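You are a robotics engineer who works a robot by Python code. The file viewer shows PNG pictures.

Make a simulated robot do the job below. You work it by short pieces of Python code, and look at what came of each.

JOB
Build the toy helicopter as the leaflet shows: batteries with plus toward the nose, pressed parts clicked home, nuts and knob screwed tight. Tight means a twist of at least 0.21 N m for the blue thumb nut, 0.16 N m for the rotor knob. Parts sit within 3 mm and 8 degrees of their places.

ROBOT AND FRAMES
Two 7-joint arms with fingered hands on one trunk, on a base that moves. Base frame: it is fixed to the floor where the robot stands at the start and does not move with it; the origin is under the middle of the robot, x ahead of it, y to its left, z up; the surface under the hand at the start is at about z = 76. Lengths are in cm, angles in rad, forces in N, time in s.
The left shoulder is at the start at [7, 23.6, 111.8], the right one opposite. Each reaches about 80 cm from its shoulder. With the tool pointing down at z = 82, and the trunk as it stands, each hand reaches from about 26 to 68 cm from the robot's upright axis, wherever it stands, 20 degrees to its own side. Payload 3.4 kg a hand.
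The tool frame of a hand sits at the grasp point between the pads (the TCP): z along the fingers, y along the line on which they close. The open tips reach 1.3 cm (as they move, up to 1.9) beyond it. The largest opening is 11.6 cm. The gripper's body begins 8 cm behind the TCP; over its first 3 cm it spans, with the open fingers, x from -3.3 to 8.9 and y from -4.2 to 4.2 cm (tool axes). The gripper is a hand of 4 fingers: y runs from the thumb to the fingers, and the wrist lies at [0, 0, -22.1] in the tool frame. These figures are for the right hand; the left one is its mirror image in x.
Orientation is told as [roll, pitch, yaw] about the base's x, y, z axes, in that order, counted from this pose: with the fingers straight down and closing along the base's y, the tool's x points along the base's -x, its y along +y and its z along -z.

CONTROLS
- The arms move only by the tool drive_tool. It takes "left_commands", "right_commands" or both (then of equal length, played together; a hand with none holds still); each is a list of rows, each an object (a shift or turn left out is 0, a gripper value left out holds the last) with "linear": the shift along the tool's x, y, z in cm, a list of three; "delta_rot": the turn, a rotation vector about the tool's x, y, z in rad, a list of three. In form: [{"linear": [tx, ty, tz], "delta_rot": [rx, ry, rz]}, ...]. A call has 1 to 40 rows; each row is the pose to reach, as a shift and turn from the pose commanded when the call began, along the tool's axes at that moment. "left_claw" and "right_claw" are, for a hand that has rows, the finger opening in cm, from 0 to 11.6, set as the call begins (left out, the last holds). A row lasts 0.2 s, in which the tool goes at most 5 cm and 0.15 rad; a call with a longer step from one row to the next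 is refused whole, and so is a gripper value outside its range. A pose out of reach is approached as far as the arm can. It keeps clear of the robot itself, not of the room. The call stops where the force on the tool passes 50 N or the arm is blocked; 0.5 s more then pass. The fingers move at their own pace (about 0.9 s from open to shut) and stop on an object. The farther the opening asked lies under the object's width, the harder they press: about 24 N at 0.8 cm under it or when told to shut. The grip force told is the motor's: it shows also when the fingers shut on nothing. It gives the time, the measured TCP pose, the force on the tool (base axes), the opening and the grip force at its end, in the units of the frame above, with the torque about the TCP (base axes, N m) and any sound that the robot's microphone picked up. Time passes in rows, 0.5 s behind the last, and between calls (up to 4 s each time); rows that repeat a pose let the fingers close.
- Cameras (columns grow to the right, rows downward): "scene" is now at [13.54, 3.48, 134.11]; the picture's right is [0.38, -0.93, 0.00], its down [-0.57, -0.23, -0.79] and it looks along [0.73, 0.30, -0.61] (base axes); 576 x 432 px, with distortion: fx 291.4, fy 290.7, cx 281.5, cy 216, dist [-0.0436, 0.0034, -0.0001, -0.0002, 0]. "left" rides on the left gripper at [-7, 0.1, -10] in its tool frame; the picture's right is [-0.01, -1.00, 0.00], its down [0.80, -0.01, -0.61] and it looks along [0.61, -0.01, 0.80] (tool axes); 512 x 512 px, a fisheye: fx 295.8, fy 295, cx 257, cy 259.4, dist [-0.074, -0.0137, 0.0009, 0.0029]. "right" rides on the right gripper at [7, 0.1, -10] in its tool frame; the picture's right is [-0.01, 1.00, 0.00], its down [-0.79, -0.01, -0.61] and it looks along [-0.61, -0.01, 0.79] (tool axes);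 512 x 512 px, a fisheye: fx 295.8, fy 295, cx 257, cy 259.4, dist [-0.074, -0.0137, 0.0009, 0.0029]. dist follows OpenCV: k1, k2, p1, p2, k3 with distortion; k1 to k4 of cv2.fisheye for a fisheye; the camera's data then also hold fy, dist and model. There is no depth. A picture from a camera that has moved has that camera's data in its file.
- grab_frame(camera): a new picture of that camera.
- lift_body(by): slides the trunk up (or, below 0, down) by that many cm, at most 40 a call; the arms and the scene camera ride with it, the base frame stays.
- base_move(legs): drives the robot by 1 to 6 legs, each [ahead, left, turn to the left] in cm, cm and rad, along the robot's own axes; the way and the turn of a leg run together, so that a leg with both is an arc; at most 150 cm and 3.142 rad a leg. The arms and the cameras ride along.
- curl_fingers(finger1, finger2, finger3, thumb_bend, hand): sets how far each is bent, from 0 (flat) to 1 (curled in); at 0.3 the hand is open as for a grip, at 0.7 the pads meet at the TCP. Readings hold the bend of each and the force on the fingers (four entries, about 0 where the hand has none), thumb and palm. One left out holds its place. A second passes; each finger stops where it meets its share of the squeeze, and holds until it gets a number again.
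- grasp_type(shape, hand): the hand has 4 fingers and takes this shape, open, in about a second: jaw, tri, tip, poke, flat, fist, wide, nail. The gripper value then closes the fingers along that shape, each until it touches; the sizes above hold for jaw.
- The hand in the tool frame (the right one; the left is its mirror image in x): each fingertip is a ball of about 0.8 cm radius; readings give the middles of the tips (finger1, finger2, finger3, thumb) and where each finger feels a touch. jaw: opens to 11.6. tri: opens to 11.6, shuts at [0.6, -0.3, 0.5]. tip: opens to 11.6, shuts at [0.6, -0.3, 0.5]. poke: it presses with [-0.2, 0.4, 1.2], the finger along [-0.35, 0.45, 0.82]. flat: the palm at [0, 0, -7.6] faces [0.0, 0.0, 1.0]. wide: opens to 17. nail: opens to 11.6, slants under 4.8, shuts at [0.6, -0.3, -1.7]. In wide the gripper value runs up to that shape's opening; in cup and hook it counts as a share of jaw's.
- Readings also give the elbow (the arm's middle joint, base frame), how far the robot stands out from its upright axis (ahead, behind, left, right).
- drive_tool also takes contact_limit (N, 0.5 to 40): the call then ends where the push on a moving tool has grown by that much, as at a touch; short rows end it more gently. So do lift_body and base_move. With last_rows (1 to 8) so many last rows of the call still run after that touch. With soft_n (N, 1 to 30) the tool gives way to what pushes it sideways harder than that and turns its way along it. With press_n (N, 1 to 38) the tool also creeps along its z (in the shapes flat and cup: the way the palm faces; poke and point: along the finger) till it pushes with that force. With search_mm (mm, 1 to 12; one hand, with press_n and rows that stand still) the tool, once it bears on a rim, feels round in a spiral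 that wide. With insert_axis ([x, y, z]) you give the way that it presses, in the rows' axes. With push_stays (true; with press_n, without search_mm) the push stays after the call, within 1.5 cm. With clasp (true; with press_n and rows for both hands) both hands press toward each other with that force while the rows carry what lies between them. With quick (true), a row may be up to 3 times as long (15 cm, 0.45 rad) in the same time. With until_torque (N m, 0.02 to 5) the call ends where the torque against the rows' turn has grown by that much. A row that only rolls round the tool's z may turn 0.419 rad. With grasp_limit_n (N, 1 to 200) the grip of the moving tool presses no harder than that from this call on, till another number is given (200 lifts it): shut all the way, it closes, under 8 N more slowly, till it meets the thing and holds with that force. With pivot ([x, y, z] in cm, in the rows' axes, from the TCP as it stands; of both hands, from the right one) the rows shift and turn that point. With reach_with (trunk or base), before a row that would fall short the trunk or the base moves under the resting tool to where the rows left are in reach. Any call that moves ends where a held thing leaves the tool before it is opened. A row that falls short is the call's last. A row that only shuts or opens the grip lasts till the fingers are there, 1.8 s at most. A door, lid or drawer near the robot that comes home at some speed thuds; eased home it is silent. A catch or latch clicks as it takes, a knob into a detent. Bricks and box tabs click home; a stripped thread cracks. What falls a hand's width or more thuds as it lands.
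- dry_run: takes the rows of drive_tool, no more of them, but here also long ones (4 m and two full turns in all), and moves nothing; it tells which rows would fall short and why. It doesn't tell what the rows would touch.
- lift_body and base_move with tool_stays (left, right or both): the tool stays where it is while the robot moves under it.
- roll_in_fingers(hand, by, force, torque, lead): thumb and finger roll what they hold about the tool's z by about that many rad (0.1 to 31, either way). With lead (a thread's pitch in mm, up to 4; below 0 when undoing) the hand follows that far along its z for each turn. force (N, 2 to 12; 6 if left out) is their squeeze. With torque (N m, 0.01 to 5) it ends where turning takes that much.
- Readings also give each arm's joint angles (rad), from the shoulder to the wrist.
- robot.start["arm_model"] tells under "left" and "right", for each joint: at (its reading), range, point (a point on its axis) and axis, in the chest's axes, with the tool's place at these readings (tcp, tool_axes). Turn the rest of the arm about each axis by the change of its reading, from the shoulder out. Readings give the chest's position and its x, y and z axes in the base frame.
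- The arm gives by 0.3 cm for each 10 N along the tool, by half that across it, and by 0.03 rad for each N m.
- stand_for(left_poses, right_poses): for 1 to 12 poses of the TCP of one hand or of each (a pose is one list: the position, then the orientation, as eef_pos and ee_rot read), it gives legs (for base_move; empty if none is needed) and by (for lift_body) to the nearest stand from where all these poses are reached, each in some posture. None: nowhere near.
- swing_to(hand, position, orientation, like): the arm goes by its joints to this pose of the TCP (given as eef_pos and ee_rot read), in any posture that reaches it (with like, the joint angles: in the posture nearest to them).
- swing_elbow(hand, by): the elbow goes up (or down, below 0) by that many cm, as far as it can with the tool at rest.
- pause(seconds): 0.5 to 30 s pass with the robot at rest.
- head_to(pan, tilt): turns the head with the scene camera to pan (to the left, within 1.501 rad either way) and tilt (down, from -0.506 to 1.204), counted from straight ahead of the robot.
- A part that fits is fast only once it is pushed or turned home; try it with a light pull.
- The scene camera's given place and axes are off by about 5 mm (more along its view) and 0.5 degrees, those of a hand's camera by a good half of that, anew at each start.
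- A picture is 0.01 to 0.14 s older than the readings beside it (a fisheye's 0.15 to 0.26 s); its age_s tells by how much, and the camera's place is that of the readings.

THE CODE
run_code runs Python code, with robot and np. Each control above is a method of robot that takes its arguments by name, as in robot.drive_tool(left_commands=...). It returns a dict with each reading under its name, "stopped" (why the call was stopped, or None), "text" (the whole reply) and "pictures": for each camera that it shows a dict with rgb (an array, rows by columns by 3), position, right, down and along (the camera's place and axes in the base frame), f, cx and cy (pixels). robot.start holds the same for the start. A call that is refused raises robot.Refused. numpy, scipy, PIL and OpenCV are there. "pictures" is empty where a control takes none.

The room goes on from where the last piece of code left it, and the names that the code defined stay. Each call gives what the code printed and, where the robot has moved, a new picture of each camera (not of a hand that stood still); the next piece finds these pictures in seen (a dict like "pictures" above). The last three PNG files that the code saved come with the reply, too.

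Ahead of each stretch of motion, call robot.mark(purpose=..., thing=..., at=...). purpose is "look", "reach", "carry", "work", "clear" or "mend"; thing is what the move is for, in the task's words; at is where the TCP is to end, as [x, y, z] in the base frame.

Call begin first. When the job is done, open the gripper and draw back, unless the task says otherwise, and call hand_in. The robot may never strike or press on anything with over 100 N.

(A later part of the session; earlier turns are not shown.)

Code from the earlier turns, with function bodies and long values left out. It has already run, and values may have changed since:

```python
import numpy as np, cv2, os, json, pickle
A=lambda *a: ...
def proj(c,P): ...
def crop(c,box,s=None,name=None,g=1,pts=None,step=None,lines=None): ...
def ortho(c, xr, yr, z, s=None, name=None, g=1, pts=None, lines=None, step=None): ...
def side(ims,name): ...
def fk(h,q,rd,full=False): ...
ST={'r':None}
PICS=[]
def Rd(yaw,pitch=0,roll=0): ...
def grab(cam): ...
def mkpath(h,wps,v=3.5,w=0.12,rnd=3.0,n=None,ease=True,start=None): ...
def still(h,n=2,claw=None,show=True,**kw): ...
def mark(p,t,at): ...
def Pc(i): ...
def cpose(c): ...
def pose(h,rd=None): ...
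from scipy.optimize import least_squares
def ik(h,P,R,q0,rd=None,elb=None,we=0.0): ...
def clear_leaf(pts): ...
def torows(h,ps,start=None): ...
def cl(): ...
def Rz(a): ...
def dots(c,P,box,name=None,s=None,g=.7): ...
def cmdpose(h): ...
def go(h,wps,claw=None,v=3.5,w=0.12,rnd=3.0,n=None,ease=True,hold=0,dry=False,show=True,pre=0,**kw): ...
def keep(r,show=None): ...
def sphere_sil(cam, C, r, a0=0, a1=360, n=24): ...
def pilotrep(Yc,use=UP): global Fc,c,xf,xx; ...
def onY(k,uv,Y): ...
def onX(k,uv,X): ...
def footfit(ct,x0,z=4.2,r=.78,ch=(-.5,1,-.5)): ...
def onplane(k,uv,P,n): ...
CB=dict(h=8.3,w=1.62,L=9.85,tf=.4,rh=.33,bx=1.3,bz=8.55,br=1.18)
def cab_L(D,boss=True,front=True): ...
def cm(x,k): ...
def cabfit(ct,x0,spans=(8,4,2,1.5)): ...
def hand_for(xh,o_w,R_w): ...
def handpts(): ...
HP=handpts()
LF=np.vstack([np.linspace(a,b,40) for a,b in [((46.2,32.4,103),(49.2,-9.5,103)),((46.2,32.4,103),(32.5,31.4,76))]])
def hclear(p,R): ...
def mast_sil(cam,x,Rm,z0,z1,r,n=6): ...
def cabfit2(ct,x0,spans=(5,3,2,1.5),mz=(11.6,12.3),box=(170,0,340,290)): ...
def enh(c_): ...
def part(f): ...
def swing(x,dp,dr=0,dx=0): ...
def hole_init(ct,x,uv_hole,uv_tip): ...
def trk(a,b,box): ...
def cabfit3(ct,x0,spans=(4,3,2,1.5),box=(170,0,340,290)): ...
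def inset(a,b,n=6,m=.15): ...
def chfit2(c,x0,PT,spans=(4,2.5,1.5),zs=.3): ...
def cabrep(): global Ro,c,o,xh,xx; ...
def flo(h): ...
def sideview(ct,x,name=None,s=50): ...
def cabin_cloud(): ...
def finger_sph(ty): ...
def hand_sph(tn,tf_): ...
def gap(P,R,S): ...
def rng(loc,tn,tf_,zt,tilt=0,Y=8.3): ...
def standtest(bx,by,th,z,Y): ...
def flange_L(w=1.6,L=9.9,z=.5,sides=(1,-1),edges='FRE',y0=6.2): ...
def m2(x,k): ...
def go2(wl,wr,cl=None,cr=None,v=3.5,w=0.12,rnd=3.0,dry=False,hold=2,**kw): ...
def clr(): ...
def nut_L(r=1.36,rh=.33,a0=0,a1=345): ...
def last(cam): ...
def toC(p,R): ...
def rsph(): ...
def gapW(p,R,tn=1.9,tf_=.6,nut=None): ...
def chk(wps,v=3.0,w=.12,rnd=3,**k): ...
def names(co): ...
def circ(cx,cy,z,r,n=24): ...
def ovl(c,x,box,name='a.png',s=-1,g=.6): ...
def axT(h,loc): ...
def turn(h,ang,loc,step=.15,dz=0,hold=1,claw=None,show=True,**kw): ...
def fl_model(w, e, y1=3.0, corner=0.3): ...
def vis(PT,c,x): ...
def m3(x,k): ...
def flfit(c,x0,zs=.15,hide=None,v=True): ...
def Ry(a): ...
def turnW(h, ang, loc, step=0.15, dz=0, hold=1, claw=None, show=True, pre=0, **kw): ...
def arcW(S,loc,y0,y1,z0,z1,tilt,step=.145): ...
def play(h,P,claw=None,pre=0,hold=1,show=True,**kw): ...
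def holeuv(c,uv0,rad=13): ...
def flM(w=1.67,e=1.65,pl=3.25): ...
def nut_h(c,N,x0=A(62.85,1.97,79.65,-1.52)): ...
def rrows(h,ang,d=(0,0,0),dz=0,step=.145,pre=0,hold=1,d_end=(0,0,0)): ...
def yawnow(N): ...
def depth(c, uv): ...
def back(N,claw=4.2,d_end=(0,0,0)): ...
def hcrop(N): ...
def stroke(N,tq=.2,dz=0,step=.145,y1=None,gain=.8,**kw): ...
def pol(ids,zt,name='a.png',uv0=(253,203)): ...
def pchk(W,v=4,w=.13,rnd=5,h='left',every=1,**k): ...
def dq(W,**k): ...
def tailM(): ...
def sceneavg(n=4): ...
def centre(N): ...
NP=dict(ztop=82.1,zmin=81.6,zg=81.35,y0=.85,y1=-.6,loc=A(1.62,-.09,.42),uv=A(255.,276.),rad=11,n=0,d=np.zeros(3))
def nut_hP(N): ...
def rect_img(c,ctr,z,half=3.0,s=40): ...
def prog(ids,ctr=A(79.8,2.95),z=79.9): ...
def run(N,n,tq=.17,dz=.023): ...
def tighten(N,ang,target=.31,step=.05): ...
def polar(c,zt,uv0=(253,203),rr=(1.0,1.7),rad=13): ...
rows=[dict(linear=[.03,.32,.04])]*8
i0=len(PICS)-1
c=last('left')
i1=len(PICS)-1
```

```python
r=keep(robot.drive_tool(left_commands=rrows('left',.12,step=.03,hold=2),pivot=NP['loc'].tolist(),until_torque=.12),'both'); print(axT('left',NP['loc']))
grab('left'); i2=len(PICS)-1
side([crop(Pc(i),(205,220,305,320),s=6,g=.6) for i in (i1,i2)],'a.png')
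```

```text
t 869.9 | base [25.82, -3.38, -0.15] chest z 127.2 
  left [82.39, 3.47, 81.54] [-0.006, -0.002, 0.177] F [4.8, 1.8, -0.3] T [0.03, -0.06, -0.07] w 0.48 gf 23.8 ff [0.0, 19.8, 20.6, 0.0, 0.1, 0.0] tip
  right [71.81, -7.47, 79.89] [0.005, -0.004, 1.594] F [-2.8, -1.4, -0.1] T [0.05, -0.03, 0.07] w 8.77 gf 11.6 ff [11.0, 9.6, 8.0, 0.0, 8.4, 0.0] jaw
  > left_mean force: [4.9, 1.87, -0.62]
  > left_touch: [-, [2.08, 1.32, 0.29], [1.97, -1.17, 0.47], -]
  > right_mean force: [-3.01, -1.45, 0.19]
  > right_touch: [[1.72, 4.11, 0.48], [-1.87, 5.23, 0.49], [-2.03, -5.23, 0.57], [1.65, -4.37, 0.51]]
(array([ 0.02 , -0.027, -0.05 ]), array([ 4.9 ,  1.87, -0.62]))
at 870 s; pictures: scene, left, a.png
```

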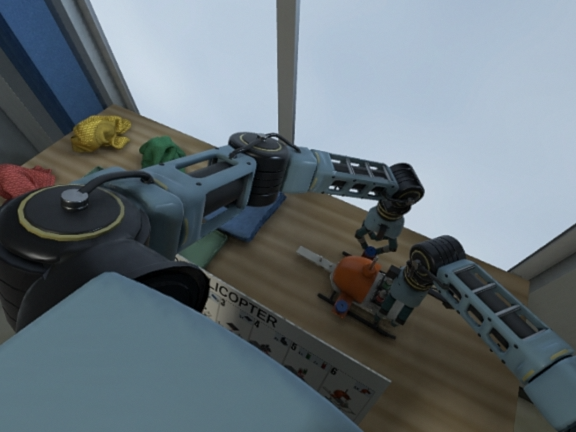

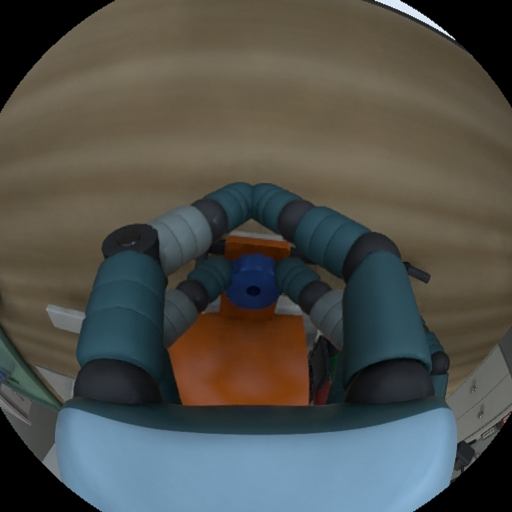

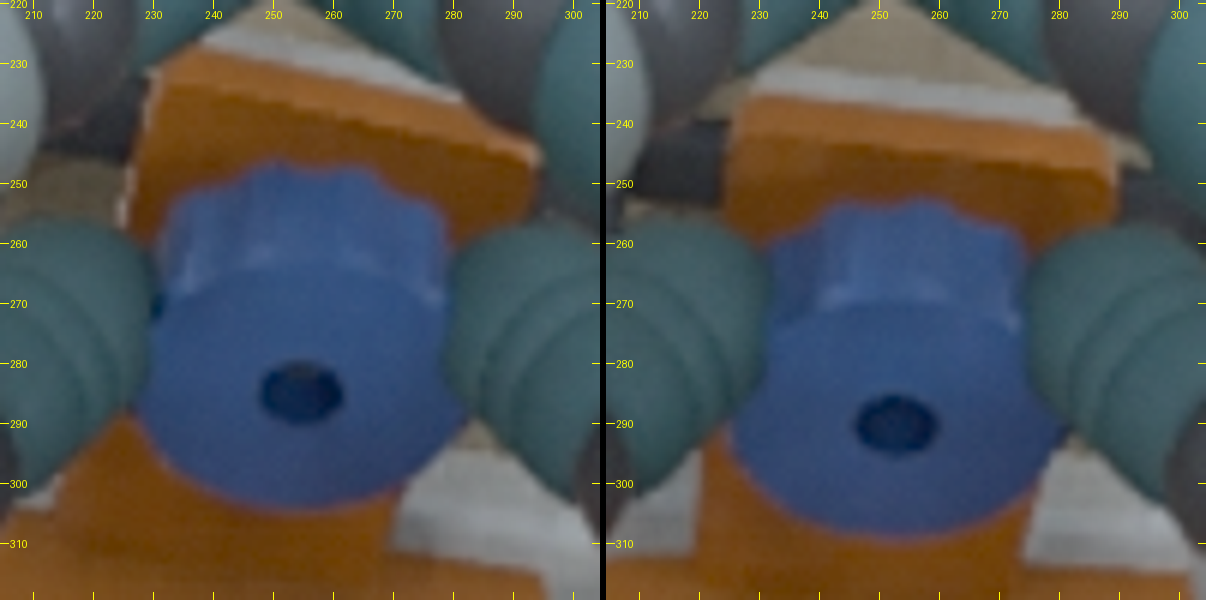

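```python
cand=[]
for i in range(100,len(PICS)):
    if PICS[i]['cam']=='right': continue
    ci=Pc(i); Pw=A(48.5,46,79); d_=Pw-A(ci['position']); dist=np.linalg.norm(d_)
    if d_@A(ci['along'])<=0: continue
    uv=proj(ci,Pw)
    if PICS[i]['cam']=='left' and dist<40 and np.hypot(uv[0]-256,uv[1]-256)<245 and uv[1]<390: cand.append(i); print(i,PICS[i]['cam'],round(dist,1),uv.round(),A(ci['position']).round(1))
    elif PICS[i]['cam']=='scene' and i<150 and 0<uv[0]<576 and 0<uv[1]<432: print(i,'scene',round(dist,1),uv.round(),A(ci['position']).round(1))
```

```text
100 scene 83.2 [208. 249.] [ 33.6   4.5 149.5]
110 left 32.8 [286. 236.] [ 43.3  63.4 106.3]
120 left 28.2 [260. 148.] [ 47.6  53.9 106. ]
121 left 33.2 [146. 197.] [ 66.3  47.8 107. ]
122 left 33.1 [147. 196.] [ 66.3  48.  106.9]
123 scene 83.0 [209. 248.] [ 33.6   4.6 149.4]
124 left 23.3 [160.  56.] [ 44.5  45.4 102. ]
125 left 18.2 [133.  51.] [46.8 46.2 97.1]
126 left 18.2 [132.  51.] [46.8 46.2 97.1]
127 left 18.3 [133.  50.] [46.9 46.1 97.3]
134 scene 83.1 [209. 248.] [ 33.7   4.3 149.4]
136 scene 83.1 [209. 248.] [ 33.5   4.3 149.4]
140 scene 83.2 [209. 248.] [ 33.4   4.3 149.4]
at 870 s; pictures: none, as the robot has not moved
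```

```python
ims=[ortho(enh(Pc(i)),(40,58),(37,56),76.6,s=34,step=2) for i in (110,120,121)]
side(ims,'a.png')
ims=[ortho(enh(Pc(i)),(40,58),(37,56),76.6,s=34,step=2) for i in (124,125,234)]
side(ims,'b.png')
```

```text
at 870 s; pictures: a.png, b.png
```

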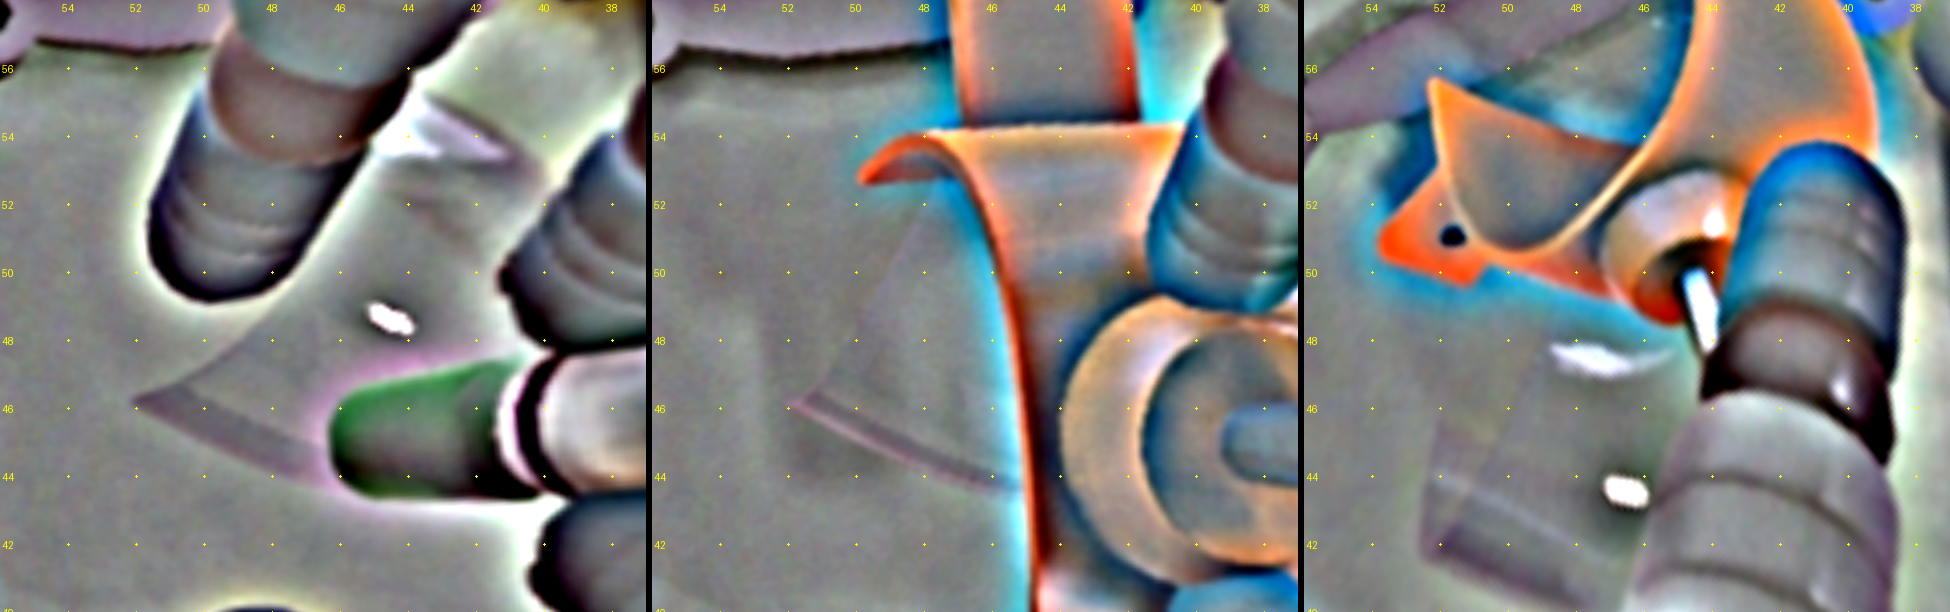

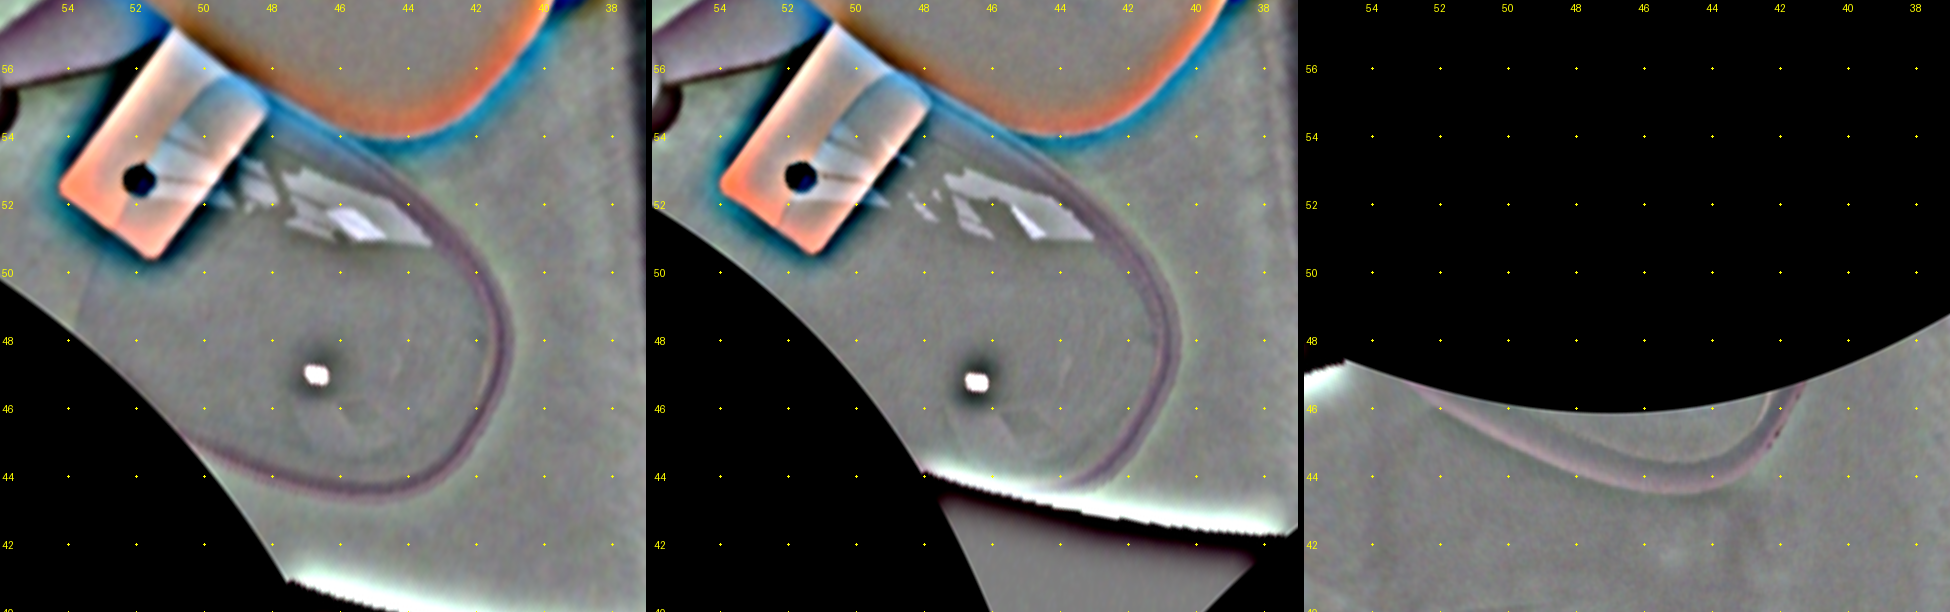

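```python
p,R=pose('left')
def dry(W,v=5,w=.3,rnd=4):
    P=mkpath('left',W,v,w,rnd,start=cmdpose('left')); P=P[::max(1,int(np.ceil(len(P)/40)))]+[P[-1]]
    r=robot.dry_run(left_commands=torows('left',P[:40],cmdpose('left'))); return len(P),r['text'].split('\n')[0][:260]
G=A(48.4,46.9,79.2); Cn=A(72.0,-4.3,82.2)
for y in (-2.16,-2.0):
    W1=[(p+A(0,1,8),Rd(0)),(A(68,28,93),Rd(-1.1)),(A(58,46,92),Rd(-1.8)),(G+A(0,0,10),Rd(y)),(G,Rd(y))]
    print(y,dry(W1))
    print(dry(W1+[(G+A(0,0,12),Rd(y)),(A(62,44,94),Rd(-1.9)),(A(74,15,100),Rd(-1.6)),(Cn+A(0,-2,14),Rd(-1.55)),(Cn,Rd(-1.55))],v=7))
for t in (.45,):
    Rg=Rd(.98)@Ry(-t); Rp=Rd(1.59)@Ry(-t)
    W2=[(p+A(0,1,8),Rd(0.3)),(A(68,28,93),Rd(.6)),(A(58,48,92),Rg),(G+A(0,0,10),Rg),(G,Rg)]
    print('aft',dry(W2)); print(dry(W2+[(G+A(0,0,12),Rg),(A(62,44,94),Rg),(A(74,15,100),Rp),(Cn+A(0,-2,14),Rp),(Cn,Rp)],v=7))
print(robot.stand_for(left_poses=[[*G.tolist(),0,0,-2.16],[*Cn.tolist(),0,0,-1.55]])['text'])
```

```text
-2.16 (18, 'left hand would fall short: row 12, 13, 14, 15, 16, 17, 18 (row 12: joint 7 at its end (1 is at the shoulder); short by 3.3 cm and 0.122 rad; another posture of the arm reaches the last pose; with reach_with the robot looks for a place from which the rows are ')
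(27, 'left hand would fall short: row 9, 10, 11, 12, 13, 14, 15, 16, 23, 24, 25, 26, 27 (row 9: joint 7 at its end (1 is at the shoulder); short by 5.3 cm and 0.209 rad; the last pose is in reach with the trunk moved by -25.0 cm; with reach_with the robot looks for ')
-2.0 (18, 'left hand would fall short: row 12, 13, 14, 15, 16, 17, 18 (row 12: joint 7 at its end (1 is at the shoulder); short by 3.2 cm and 0.105 rad; another posture of the arm reaches the last pose; with reach_with the robot looks for a place from which the rows are ')
(27, 'left hand would fall short: row 9, 10, 11, 12, 13, 14, 15, 16, 23, 24, 25, 26, 27 (row 9: joint 7 at its end (1 is at the shoulder); short by 5.1 cm and 0.175 rad; the last pose is in reach with the trunk moved by -25.0 cm; with reach_with the robot looks for ')
aft (19, 'every row is in reach')
(28, 'left hand would fall short: row 23, 24, 25, 26, 27, 28 (row 23: the arm would meet the other arm; short by 2.7 cm and 0.0 rad; the last pose is in reach with the trunk moved by -30.0 cm; with reach_with the robot looks for a place from which the rows are in re')
legs: [[0.0, -7.5, 0.0]]
by: 0.0
at 870 s; pictures: scene
```

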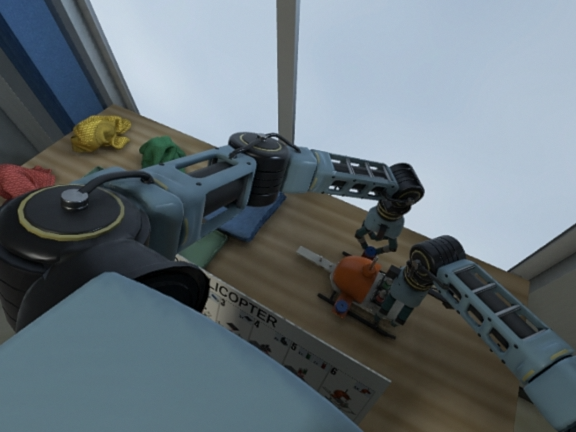

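```python
print(CB if not isinstance(CB,dict) else {k:np.round(v,2) for k,v in CB.items()})
print(HP.min(0),HP.max(0),LF.min(0),LF.max(0))
for t in (.3,.4,.5,.6):
    Rg=Rd(.98)@Ry(-t); out=[]
    for X in (6.3,6.8,7.3):
        Rl=Rz(np.pi)@Rd(0)@Ry(-t); S=hand_sph(5.0,4.7); S=S[S[:,2]<-7]; out.append(round(gap(A(X,0,2.7),Rl,S),1))
    q=ik('left',G,Rg,A(.6,1.7,-1.5,1.9,-1.9,.7,0))[0]
    print(t,'mast gap',out,'leaflet hand',hclear(G,Rg),'arm',round(clear_leaf(fk('left',q,ST['r'],True)[2]),1),np.round(q,2))
```

```text
{'h': np.float64(8.5), 'w': np.float64(1.58), 'L': np.float64(10.12), 'tf': np.float64(0.4), 'rh': np.float64(0.36), 'bx': np.float64(1.75), 'bz': np.float64(8.55), 'br': np.float64(1.18)}
[ -9.5  -6.3 -27. ] [4.6 6.3 1. ] [32.5 -9.5 76. ] [ 49.2  32.4 103. ]
0.3 mast gap [np.float64(-0.4), np.float64(-0.3), np.float64(-0.0)] leaflet hand 3.8 arm 9.6 [ 1.    1.86 -2.26  2.01 -2.86  0.53  0.64]
0.4 mast gap [np.float64(0.4), np.float64(0.7), np.float64(1.1)] leaflet hand 2.4 arm 8.7 [ 1.44  2.04 -2.57  2.04 -2.86  0.66  0.4 ]
0.5 mast gap [np.float64(1.4), np.float64(1.8), np.float64(2.3)] leaflet hand 1.1 arm 8.2 [ 1.48  2.08 -2.57  2.06 -2.86  0.71  0.35]
0.6 mast gap [np.float64(2.6), np.float64(3.0), np.float64(3.5)] leaflet hand 0.2 arm 8.3 [ 1.55  2.2  -2.57  2.08 -2.86  0.73  0.22]
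at 870 s; pictures: none, as the robot has not moved
```

```python
q_now=A(ST['r']['left_joint angles'])
def simswing(qa,qb,n=14):
    out=[]
    for s in np.linspace(0,1,n):
        q=qa+(qb-qa)*s; P,Rr,pts=fk('left',q,ST['r'],True); out.append((P.round(0).tolist(),Rr[:,2].round(2).tolist(),float(hclear(P,Rr)),round(float(clear_leaf(pts)),1)))
    return out
for Sp in (A(74,22,95),A(62,42,94)):
    qa=ik('left',Sp,Rd(-.3),q_now if Sp[0]>70 else A(.6,1.5,-1.4,1.9,-1.9,.8,-1.2))[0]
    E=G+A(0,0,12); qb=ik('left',E,Rd(-2.16),A(.7,1.8,-1.6,2.05,1.2,-.7,-.1))[0]
    print(np.round(qa,2),np.round(qb,2)); print(*simswing(qa,qb),sep='\n')
qg=ik('left',G,Rd(-2.16),qb); print(np.round(qg[0],2),qg[1:],hclear(G,Rd(-2.16)))
qc=ik('left',Cn,Rd(-1.55),A(.9,.3,-1.4,1.3,1.1,-1.4,1.2)); print(np.round(qc[0],2),qc[1:])
```

```text
[ 1.17  1.22 -1.42  1.88 -1.77  1.4  -1.05] [ 0.8   2.23 -1.72  2.12  1.61 -0.67 -0.61]
([74.0, 22.0, 95.0], [0.0, 0.0, -1.0], 21.7, 21.3)
([71.0, 19.0, 94.0], [-0.09, -0.25, -0.96], 19.8, 21.5)
([69.0, 16.0, 95.0], [-0.12, -0.49, -0.87], 19.1, 21.0)
([69.0, 15.0, 97.0], [-0.06, -0.67, -0.74], 17.3, 20.5)
([70.0, 14.0, 99.0], [0.08, -0.79, -0.61], 16.3, 19.9)
([72.0, 16.0, 101.0], [0.27, -0.81, -0.51], 16.7, 19.2)
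([75.0, 20.0, 101.0], [0.47, -0.75, -0.47], 15.8, 18.6)
([76.0, 25.0, 100.0], [0.63, -0.61, -0.49], 14.4, 17.9)
([76.0, 31.0, 99.0], [0.72, -0.41, -0.56], 13.1, 17.4)
([74.0, 37.0, 96.0], [0.72, -0.21, -0.67], 12.6, 16.9)
([69.0, 43.0, 94.0], [0.61, -0.04, -0.79], 12.0, 16.7)
([63.0, 46.0, 92.0], [0.44, 0.07, -0.9], 9.2, 16.7)
([56.0, 48.0, 91.0], [0.22, 0.08, -0.97], 6.9, 17.1)
([48.0, 47.0, 91.0], [0.0, 0.0, -1.0], 5.6, 17.9)
[ 0.74  1.92 -1.3   2.01 -1.54  0.99 -1.6 ] [ 0.8   2.23 -1.72  2.12  1.61 -0.67 -0.61]
([62.0, 42.0, 94.0], [0.0, 0.0, -1.0], 11.9, 22.2)
([63.0, 38.0, 94.0], [0.06, -0.2, -0.98], 12.2, 21.8)
([64.0, 35.0, 95.0], [0.17, -0.36, -0.92], 13.4, 21.3)
([66.0, 34.0, 97.0], [0.3, -0.45, -0.84], 13.5, 20.9)
([68.0, 34.0, 98.0], [0.44, -0.47, -0.77], 13.2, 20.5)
([70.0, 35.0, 99.0], [0.56, -0.42, -0.71], 13.5, 20.0)
([71.0, 38.0, 100.0], [0.66, -0.32, -0.68], 14.3, 19.6)
([71.0, 41.0, 99.0], [0.71, -0.19, -0.68], 14.3, 19.2)
([69.0, 45.0, 98.0], [0.7, -0.04, -0.72], 14.1, 18.9)
([67.0, 48.0, 97.0], [0.62, 0.08, -0.78], 13.8, 18.6)
([63.0, 50.0, 95.0], [0.5, 0.16, -0.85], 13.4, 18.4)
([58.0, 50.0, 93.0], [0.34, 0.18, -0.93], 10.9, 18.2)
([53.0, 49.0, 92.0], [0.16, 0.12, -0.98], 8.1, 18.0)
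([48.0, 47.0, 91.0], [0.0, 0.0, -1.0], 5.6, 17.9)
[ 0.74  1.82 -1.94  1.83  1.42 -0.38 -0.38] (np.float64(3.7873072940193925e-05), [array([ 35.651,  12.441, 127.199]), array([ 36.648,  19.056, 127.203]), array([ 36.467,  27.11 , 128.724]), array([ 37.12 ,  46.435, 129.657]), array([ 40.875,  48.53 , 120.49 ]), array([ 48.394,  46.896, 101.34 ]), array([48.394, 46.901, 95.84 ])]) 6.9
[ 0.94  0.34 -1.43  1.38  1.   -1.38  1.22] (np.float64(5.786800816482499e-06), [array([ 35.651,  12.441, 127.199]), array([ 36.647,  19.056, 127.203]), array([ 43.189,  20.878, 122.609]), array([ 59.071,  22.322, 111.633]), array([ 64.663,  14.586, 108.256]), array([ 71.989,  -4.305, 104.34 ]), array([71.994, -4.302, 98.84 ])])
at 870 s; pictures: none, as the robot has not moved
```

```python
def go2(wl,wr,cl=None,cr=None,v=3.5,w=0.12,rnd=3.0,dry=False,hold=2,pre=0,**kw):
    sl,sr=cmdpose('left'),cmdpose('right')
    n=max(len(mkpath('left',wl,v,w,rnd,start=sl)),len(mkpath('right',wr,v,w,rnd,start=sr)))
    pl,pr=mkpath('left',wl,v,w,rnd,n,start=sl),mkpath('right',wr,v,w,rnd,n,start=sr)
    a=dict(left_commands=torows('left',[sl]*pre+pl+[pl[-1]]*hold,sl),right_commands=torows('right',[sr]*pre+pr+[pr[-1]]*hold,sr))
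    if dry:
        r=robot.dry_run(**a); print('dry',n,r['text'].split('\n')[0]); return r
    if cl is not None: a['left_claw']=cl
    if cr is not None: a['right_claw']=cr
    return keep(robot.drive_tool(**a,**kw),'both')
p,R=pose('left'); pr_,Rr_=pose('right')
WL=[(p+A(0,0,3.5),R),(p+A(0,5,10),Rd(0)),(A(74,22,95),Rd(-.3))]
WR=[(pr_+A(0,0,7),Rr_),(pr_+A(0,-5,12),Rr_),(A(68,-27,97),Rr_)]
go2(WL,WR,dry=True)
mark('clear','tight thumb nuts and chassis',A(74,22,95))
r=go2(WL,WR,cl=4.6,cr=11.6,pre=2,hold=0,v=3,grasp_limit_n=12); print(cl(),clr())
```

```text
dry 11 every row is in reach
t 874.1 | base [25.82, -3.38, -0.15] chest z 127.2 
  left [73.69, 21.92, 95.07] [0.0, -0.006, -0.297] F [-0.1, -0.1, 0.2] T [-0.01, -0.02, -0.02] w 4.61 gf 0.0 ff [0.0, 0.1, 0.0, 0.0, 0.1, 0.1] tip
  right [67.6, -26.86, 96.91] [0.005, -0.006, 1.592] F [-0.3, 0.1, 0.1] T [0.01, -0.02, -0.04] w 11.51 gf 0.0 ff [0.0, 0.0, 0.0, 0.0, 0.1, 0.1] jaw
21.5 30.1
at 874 s; pictures: scene, right, left
```

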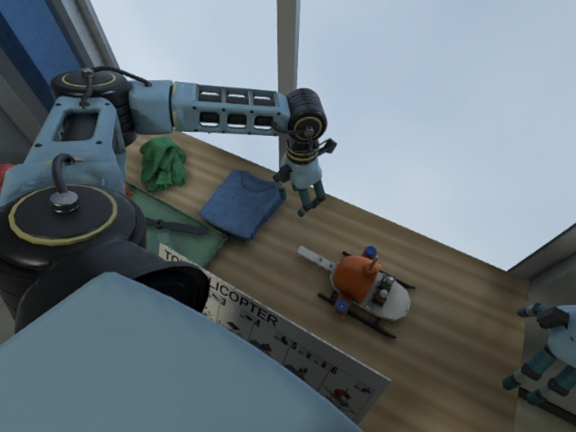

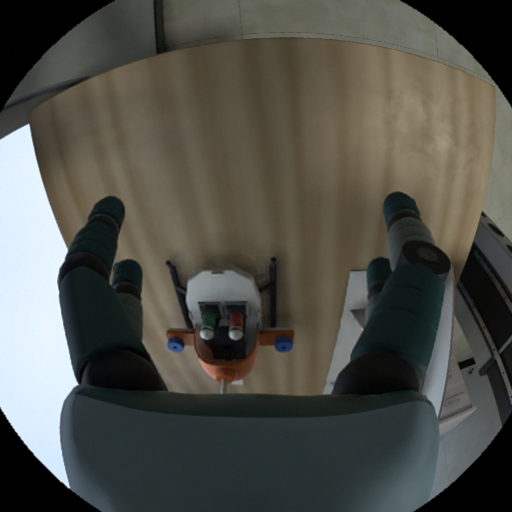

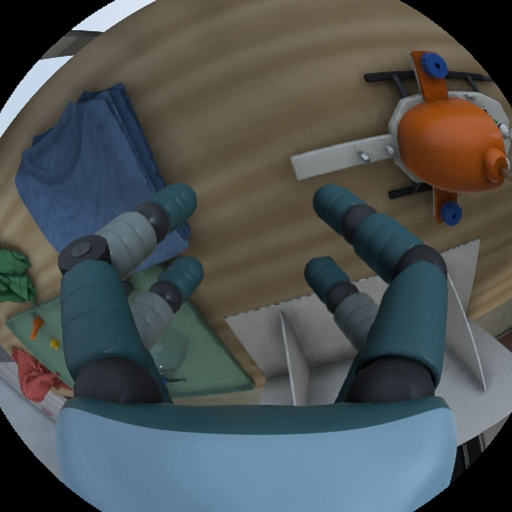

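```python
qa=A(ST['r']['left_joint angles']); E=A(48.6,47.3,90.5); qb=ik('left',E,Rd(-2.16),A(.8,2.1,-1.7,2.1,1.5,-.67,-.6))[0]
print(qa,qb.round(2)); sm_=simswing(qa,qb); print([(s[2],s[3],s[0][2]) for s in sm_])
mark('reach','clear canopy in the tray',G)
r=keep(robot.swing_to(hand='left',position=E.tolist(),orientation=[0,0,-2.16],like=qb.tolist()),'left'); print(cl())
def avg(cam,n=4):
    ims=[]
    for k in range(n): grab(cam); ims.append(last(cam)['rgb'].astype(np.float32))
    d=dict(last(cam)); d['rgb']=np.mean(ims,0).round().astype(np.uint8); return d
c=avg('left'); cA=c
ortho(enh(c),(40,58),(37,56),76.6,name='a.png',step=1)
```

```text
[ 1.178  1.227 -1.428  1.901 -1.777  1.395 -1.035] [ 0.81  2.2  -1.74  2.09  1.6  -0.67 -0.61]
[(21.3, 21.5, 95.0), (19.3, 21.4, 95.0), (18.6, 20.9, 95.0), (16.9, 20.4, 97.0), (16.0, 19.8, 99.0), (16.5, 19.1, 100.0), (15.7, 18.4, 101.0), (14.3, 17.8, 100.0), (13.0, 17.3, 98.0), (12.5, 16.8, 96.0), (12.0, 16.6, 93.0), (9.6, 16.6, 91.0), (7.3, 17.1, 90.0), (6.0, 17.9, 90.0)]
t 877.8 | base [25.82, -3.38, -0.15] chest z 127.1 
  left [48.57, 47.33, 90.61] [0.004, -0.003, -2.158] F [0.4, -0.1, 0.0] T [-0.02, 0.0, -0.01] w 4.61 gf 0.1 ff [0.0, 0.0, 0.0, 0.0, 0.0, 0.0] tip
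    tips [[-1.9, 3.15, 0.6], [1.92, 3.1, 0.35], [1.9, -3.04, 0.46], [-1.96, -3.07, 0.46]] q [0.764, 2.211, -1.716, 2.1, 1.628, -0.641, -0.618] elb [30.08, 43.86, 137.11]
18.0
at 878 s; pictures: scene, left, a.png
```

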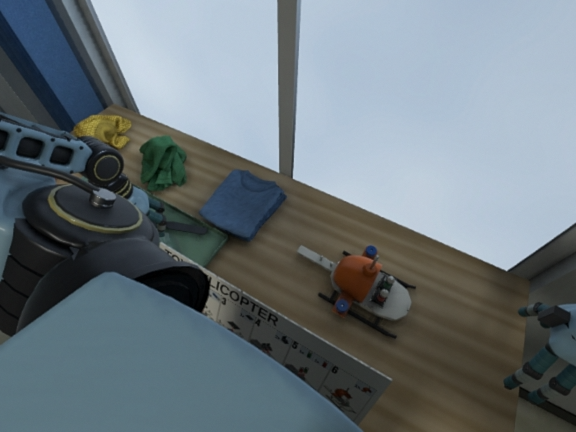

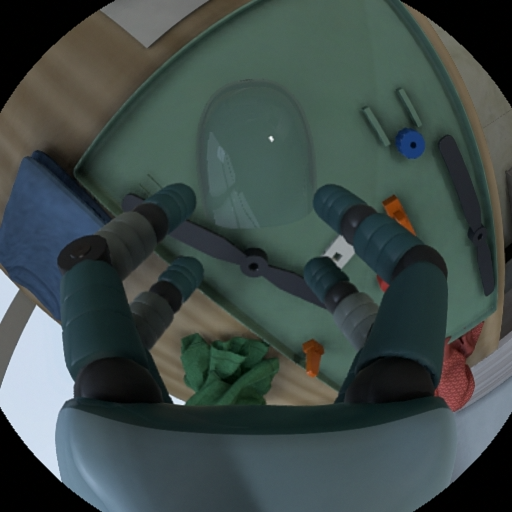

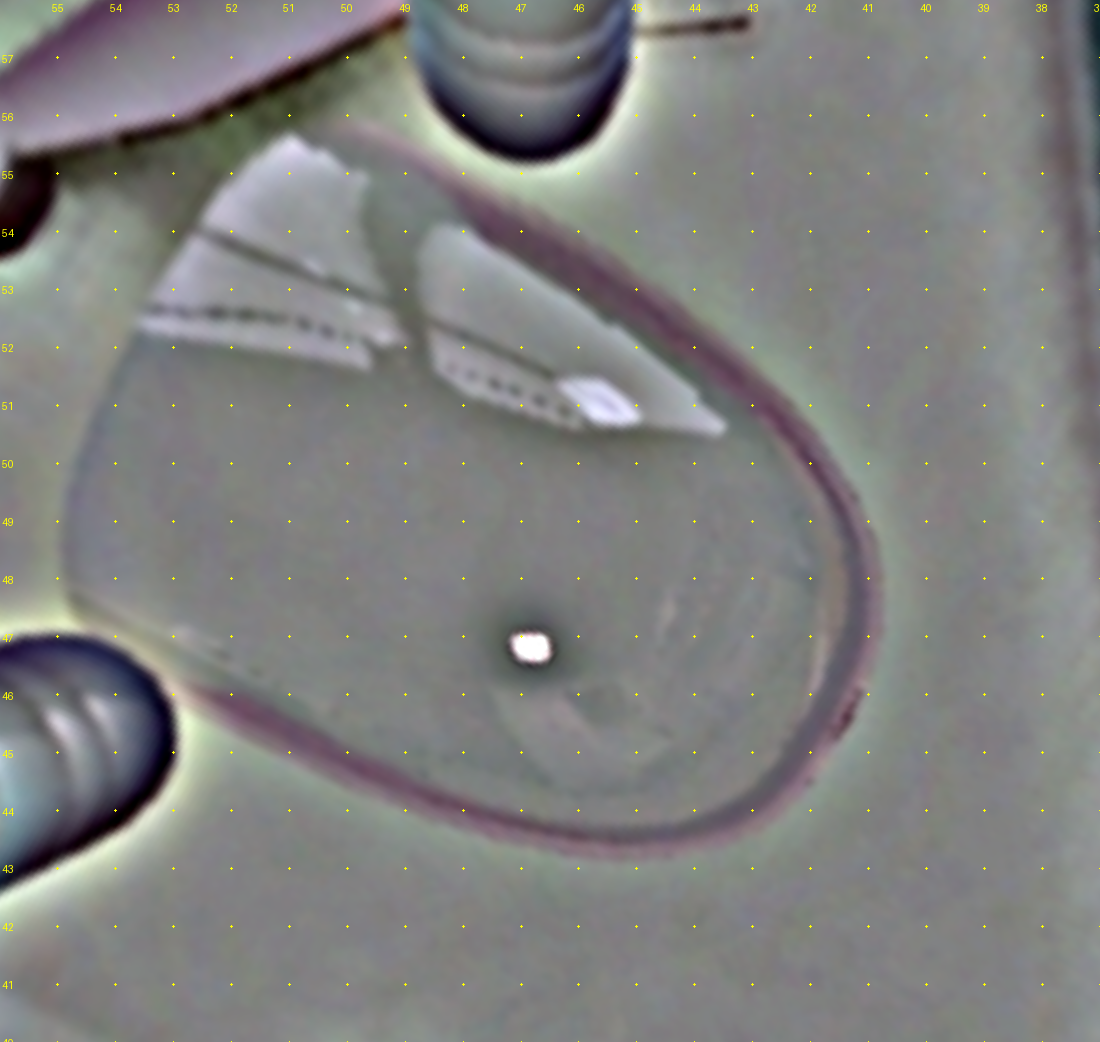

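```python
crop(enh(c),(180,65,335,245),name='a.png',step=10)
def can_sil(x,cam,a=9.4,b=4.68,h=7.3,ep=2.4,ez=2.9,n=40):
    # silhouette of a super-ellipsoid quarter, local X toward the nose, origin at the arch's foot centre
    Rl=Rz(x[3]); o=Rl.T@(A(cam['position'])-x[:3]); out=[]
    for t in np.linspace(-1.45,1.45,n):
        ph=np.linspace(0,1.5,60); s=np.cos(ph)**(2/ez); z=h*np.sin(ph)**(2/ez)
        P=np.stack([a*np.cos(t)**(2/ep)*s,b*np.sign(t)*abs(np.sin(t))**(2/ep)*s,z],1)
        Q=o[:2]+(P[:,:2]-o[:2])*(o[2]/(o[2]-z))[:,None]; nrm=A(np.cos(t)**(2-2/ep)/a,np.sign(t)*abs(np.sin(t))**(2-2/ep)/b)
        out.append(P[np.argmax(Q@nrm)])
    P=A(out); T_=np.gradient(P,axis=0); T_/=np.linalg.norm(T_,axis=1)[:,None]
    return P@Rl.T+x[:3],T_@Rl.T
def can_arch(x,b=4.68,h=7.3,ez=2.9,n=21,t0=.5):
    t=np.linspace(t0,np.pi-t0,n); P=np.stack([0*t,b*np.sign(np.cos(t))*abs(np.cos(t))**(2/ez),h*np.sin(t)**(2/ez)],1); T_=np.gradient(P,axis=0); T_/=np.linalg.norm(T_,axis=1)[:,None]
    Rl=Rz(x[3]); return P@Rl.T+x[:3],T_@Rl.T
x0=A(49.9,49.4,76.5,-2.16)
dots(enh(c),np.vstack([can_sil(x0,c)[0],can_arch(x0)[0]]),(180,65,335,245),name='b.png',g=1)
```

```text
at 878 s; pictures: a.png, b.png
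```

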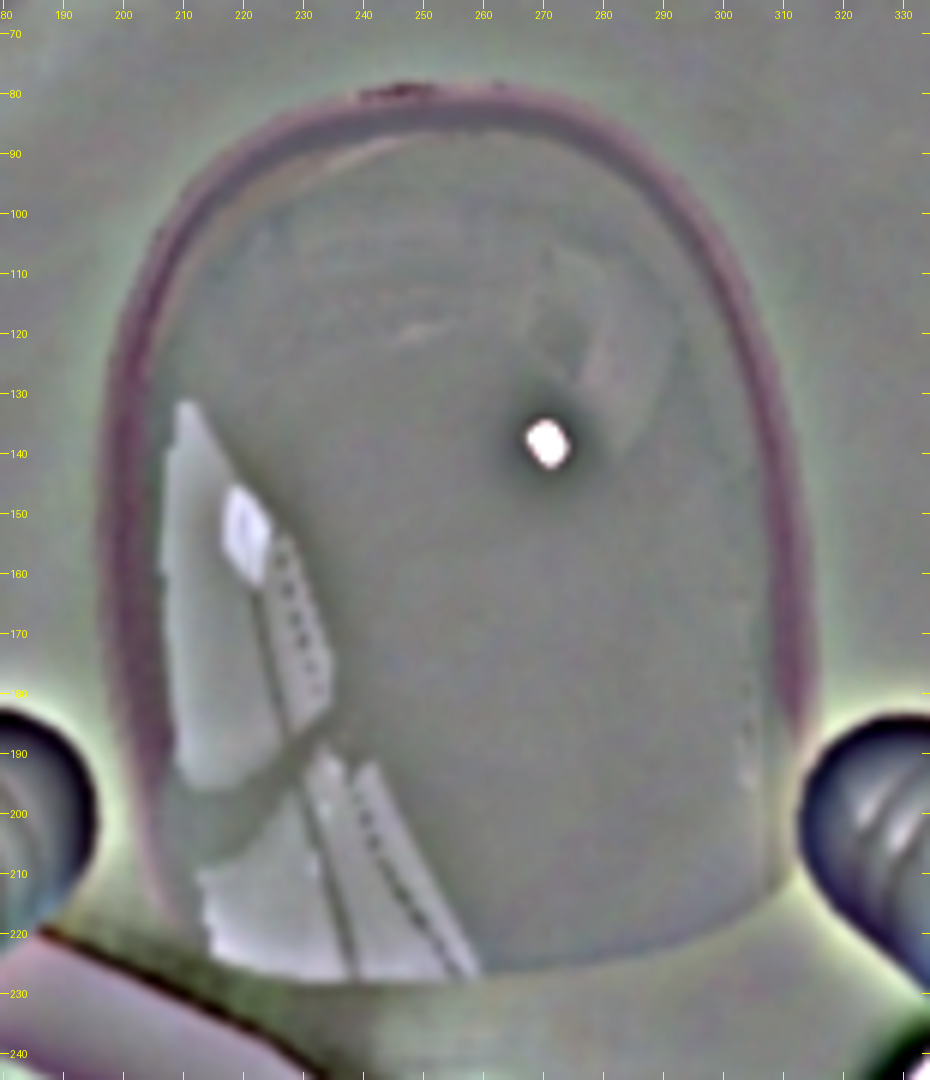

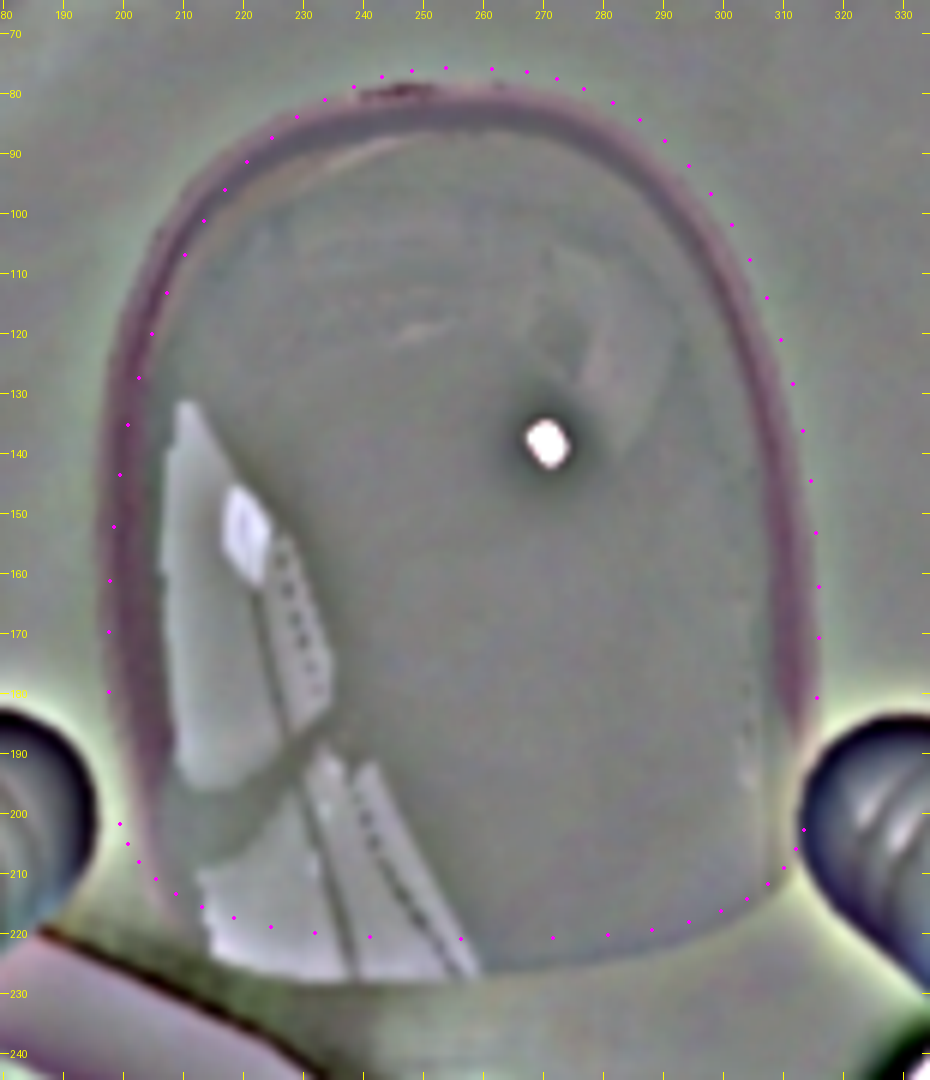

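```python
SILP=A([(196.5,170),(196.3,150),(198,130),(202,113),(209,98),(218,88.5),(230,82),(245,78.8),(260,78.8),(275,82),(287,89),(297,100),(304,114),(309.5,131),(313,150),(315,170)])
ARCP=A([(215,223),(232,227.5),(255,227),(275,225),(290,222),(303,216.5),(311,210),(206,215)])
def pdist(pts,poly):
    a,b=poly[:-1],poly[1:]; d=b-a; t=np.clip(((pts[:,None]-a)*d).sum(2)/(d*d).sum(1),0,1); return np.linalg.norm(pts[:,None]-(a+t[...,None]*d),axis=2).min(1)
def rs_(z):
    x=A(z[0],z[1],76.5,z[2]); k=dict(b=z[6],h=z[5],ez=z[7])
    return np.r_[pdist(SILP,proj(cA,can_sil(x,cA,a=z[3],ep=z[4],n=80,**k)[0])),pdist(ARCP,proj(cA,can_arch(x,n=60,t0=.05,**k)[0])),(z[5]-7.4)/.1,(z[6]-4.68)/.05,(z[7]-2.9)/.3]
s=least_squares(rs_,[49.9,49.4,-2.2,9.4,2.4,7.4,4.68,2.9],diff_step=1e-3); zc=s.x; print(zc.round(3),np.abs(s.fun).mean().round(2))
CAN=dict(a=zc[3],ep=zc[4],h=zc[5],b=zc[6],ez=zc[7]); xc=A(zc[0],zc[1],76.5,zc[2])
def canpts(x,cam): return np.vstack([can_sil(x,cam,**CAN)[0],can_arch(x,b=CAN['b'],h=CAN['h'],ez=CAN['ez'],t0=.02,n=31)[0]])
c124=Pc(124); uv=proj(c124,A(48.5,46.5,78))
side([dots(enh(cA),canpts(xc,cA),(180,65,335,245),g=1,s=4),dots(enh(c124),canpts(xc,c124),(60,0,260,180),g=1,s=4)],'a.png')
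for dX in (.8,1.5,3,4.6,5.3): 
    y=CAN['b']*(1-(dX/CAN['a'])**CAN['ep'])**(1/CAN['ep']); y2=CAN['b']*(1-((dX+.1)/CAN['a'])**CAN['ep'])**(1/CAN['ep']); print(dX,round(y,2),round((y-y2)/.1,2))
```

```text
[49.953 49.78  -2.063  9.527  2.745  7.436  4.669  2.727] 0.27
0.8 4.67 0.01
1.5 4.66 0.02
3 4.6 0.07
4.6 4.43 0.15
5.3 4.3 0.21
at 878 s; pictures: a.png
```

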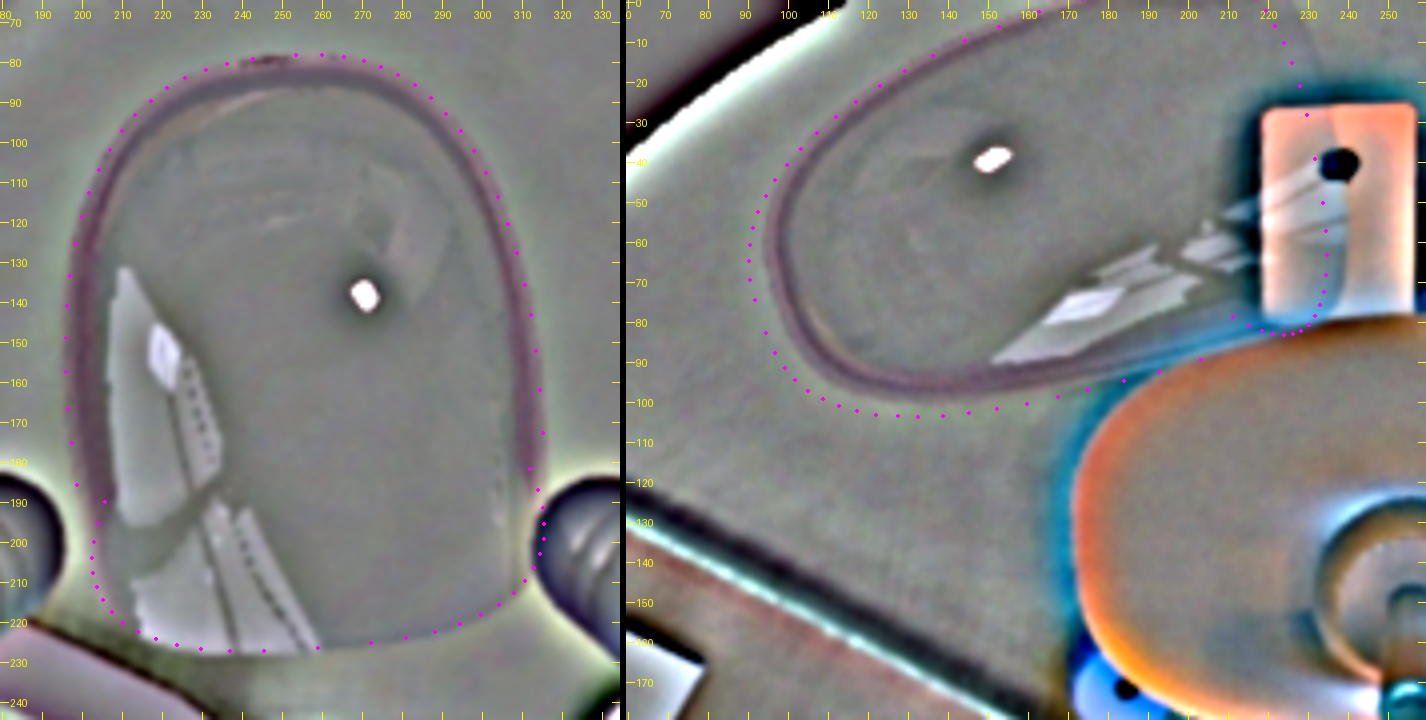

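```python
RG=Rd(xc[3]); G=xc[:3]+Rz(xc[3])@A(3.0,0,2.75); print(G)
W=[(G+A(0,0,8.5),RG),(G,RG)]
back_=[(G+A(0,0,12),RG),(A(60,44,94),Rd(-1.9)),(A(73,18,102),Rd(-1.65)),(Cn+A(0,-3,16),Rd(-1.55)),(Cn,Rd(-1.55))]
print(dry(W,v=2),dry(W+back_,v=4))
r=go('left',W,claw=11.6,v=2,pre=1,hold=2,contact_limit=4)
c=avg('left',3); p,R=cpose(c)
dots(enh(c),canpts(xc,c),(100,40,410,400),name='a.png',g=1)
```

```text
[48.534 47.136 79.25 ]
(9, 'every row is in reach') (30, 'every row is in reach')
t 883.6 | base [25.82, -3.38, -0.15] chest z 127.1 
  left [48.81, 47.51, 79.36] [-0.006, 0.0, -2.063] F [-0.3, 0.7, 0.7] T [0.02, 0.02, 0.02] w 11.54 gf 0.1 ff [0.0, 0.0, 0.1, 0.0, 0.1, 0.1] tip
    tips [[-1.89, 6.66, 0.46], [1.88, 6.68, 0.41], [1.92, -6.58, 0.49], [-1.93, -6.63, 0.4]] q [0.696, 1.826, -1.888, 1.822, 1.464, -0.391, -0.314] elb [37.1, 46.6, 129.71]
  > left_mean force: [-0.25, -0.13, -0.78]
at 884 s; pictures: scene, left, a.png
```

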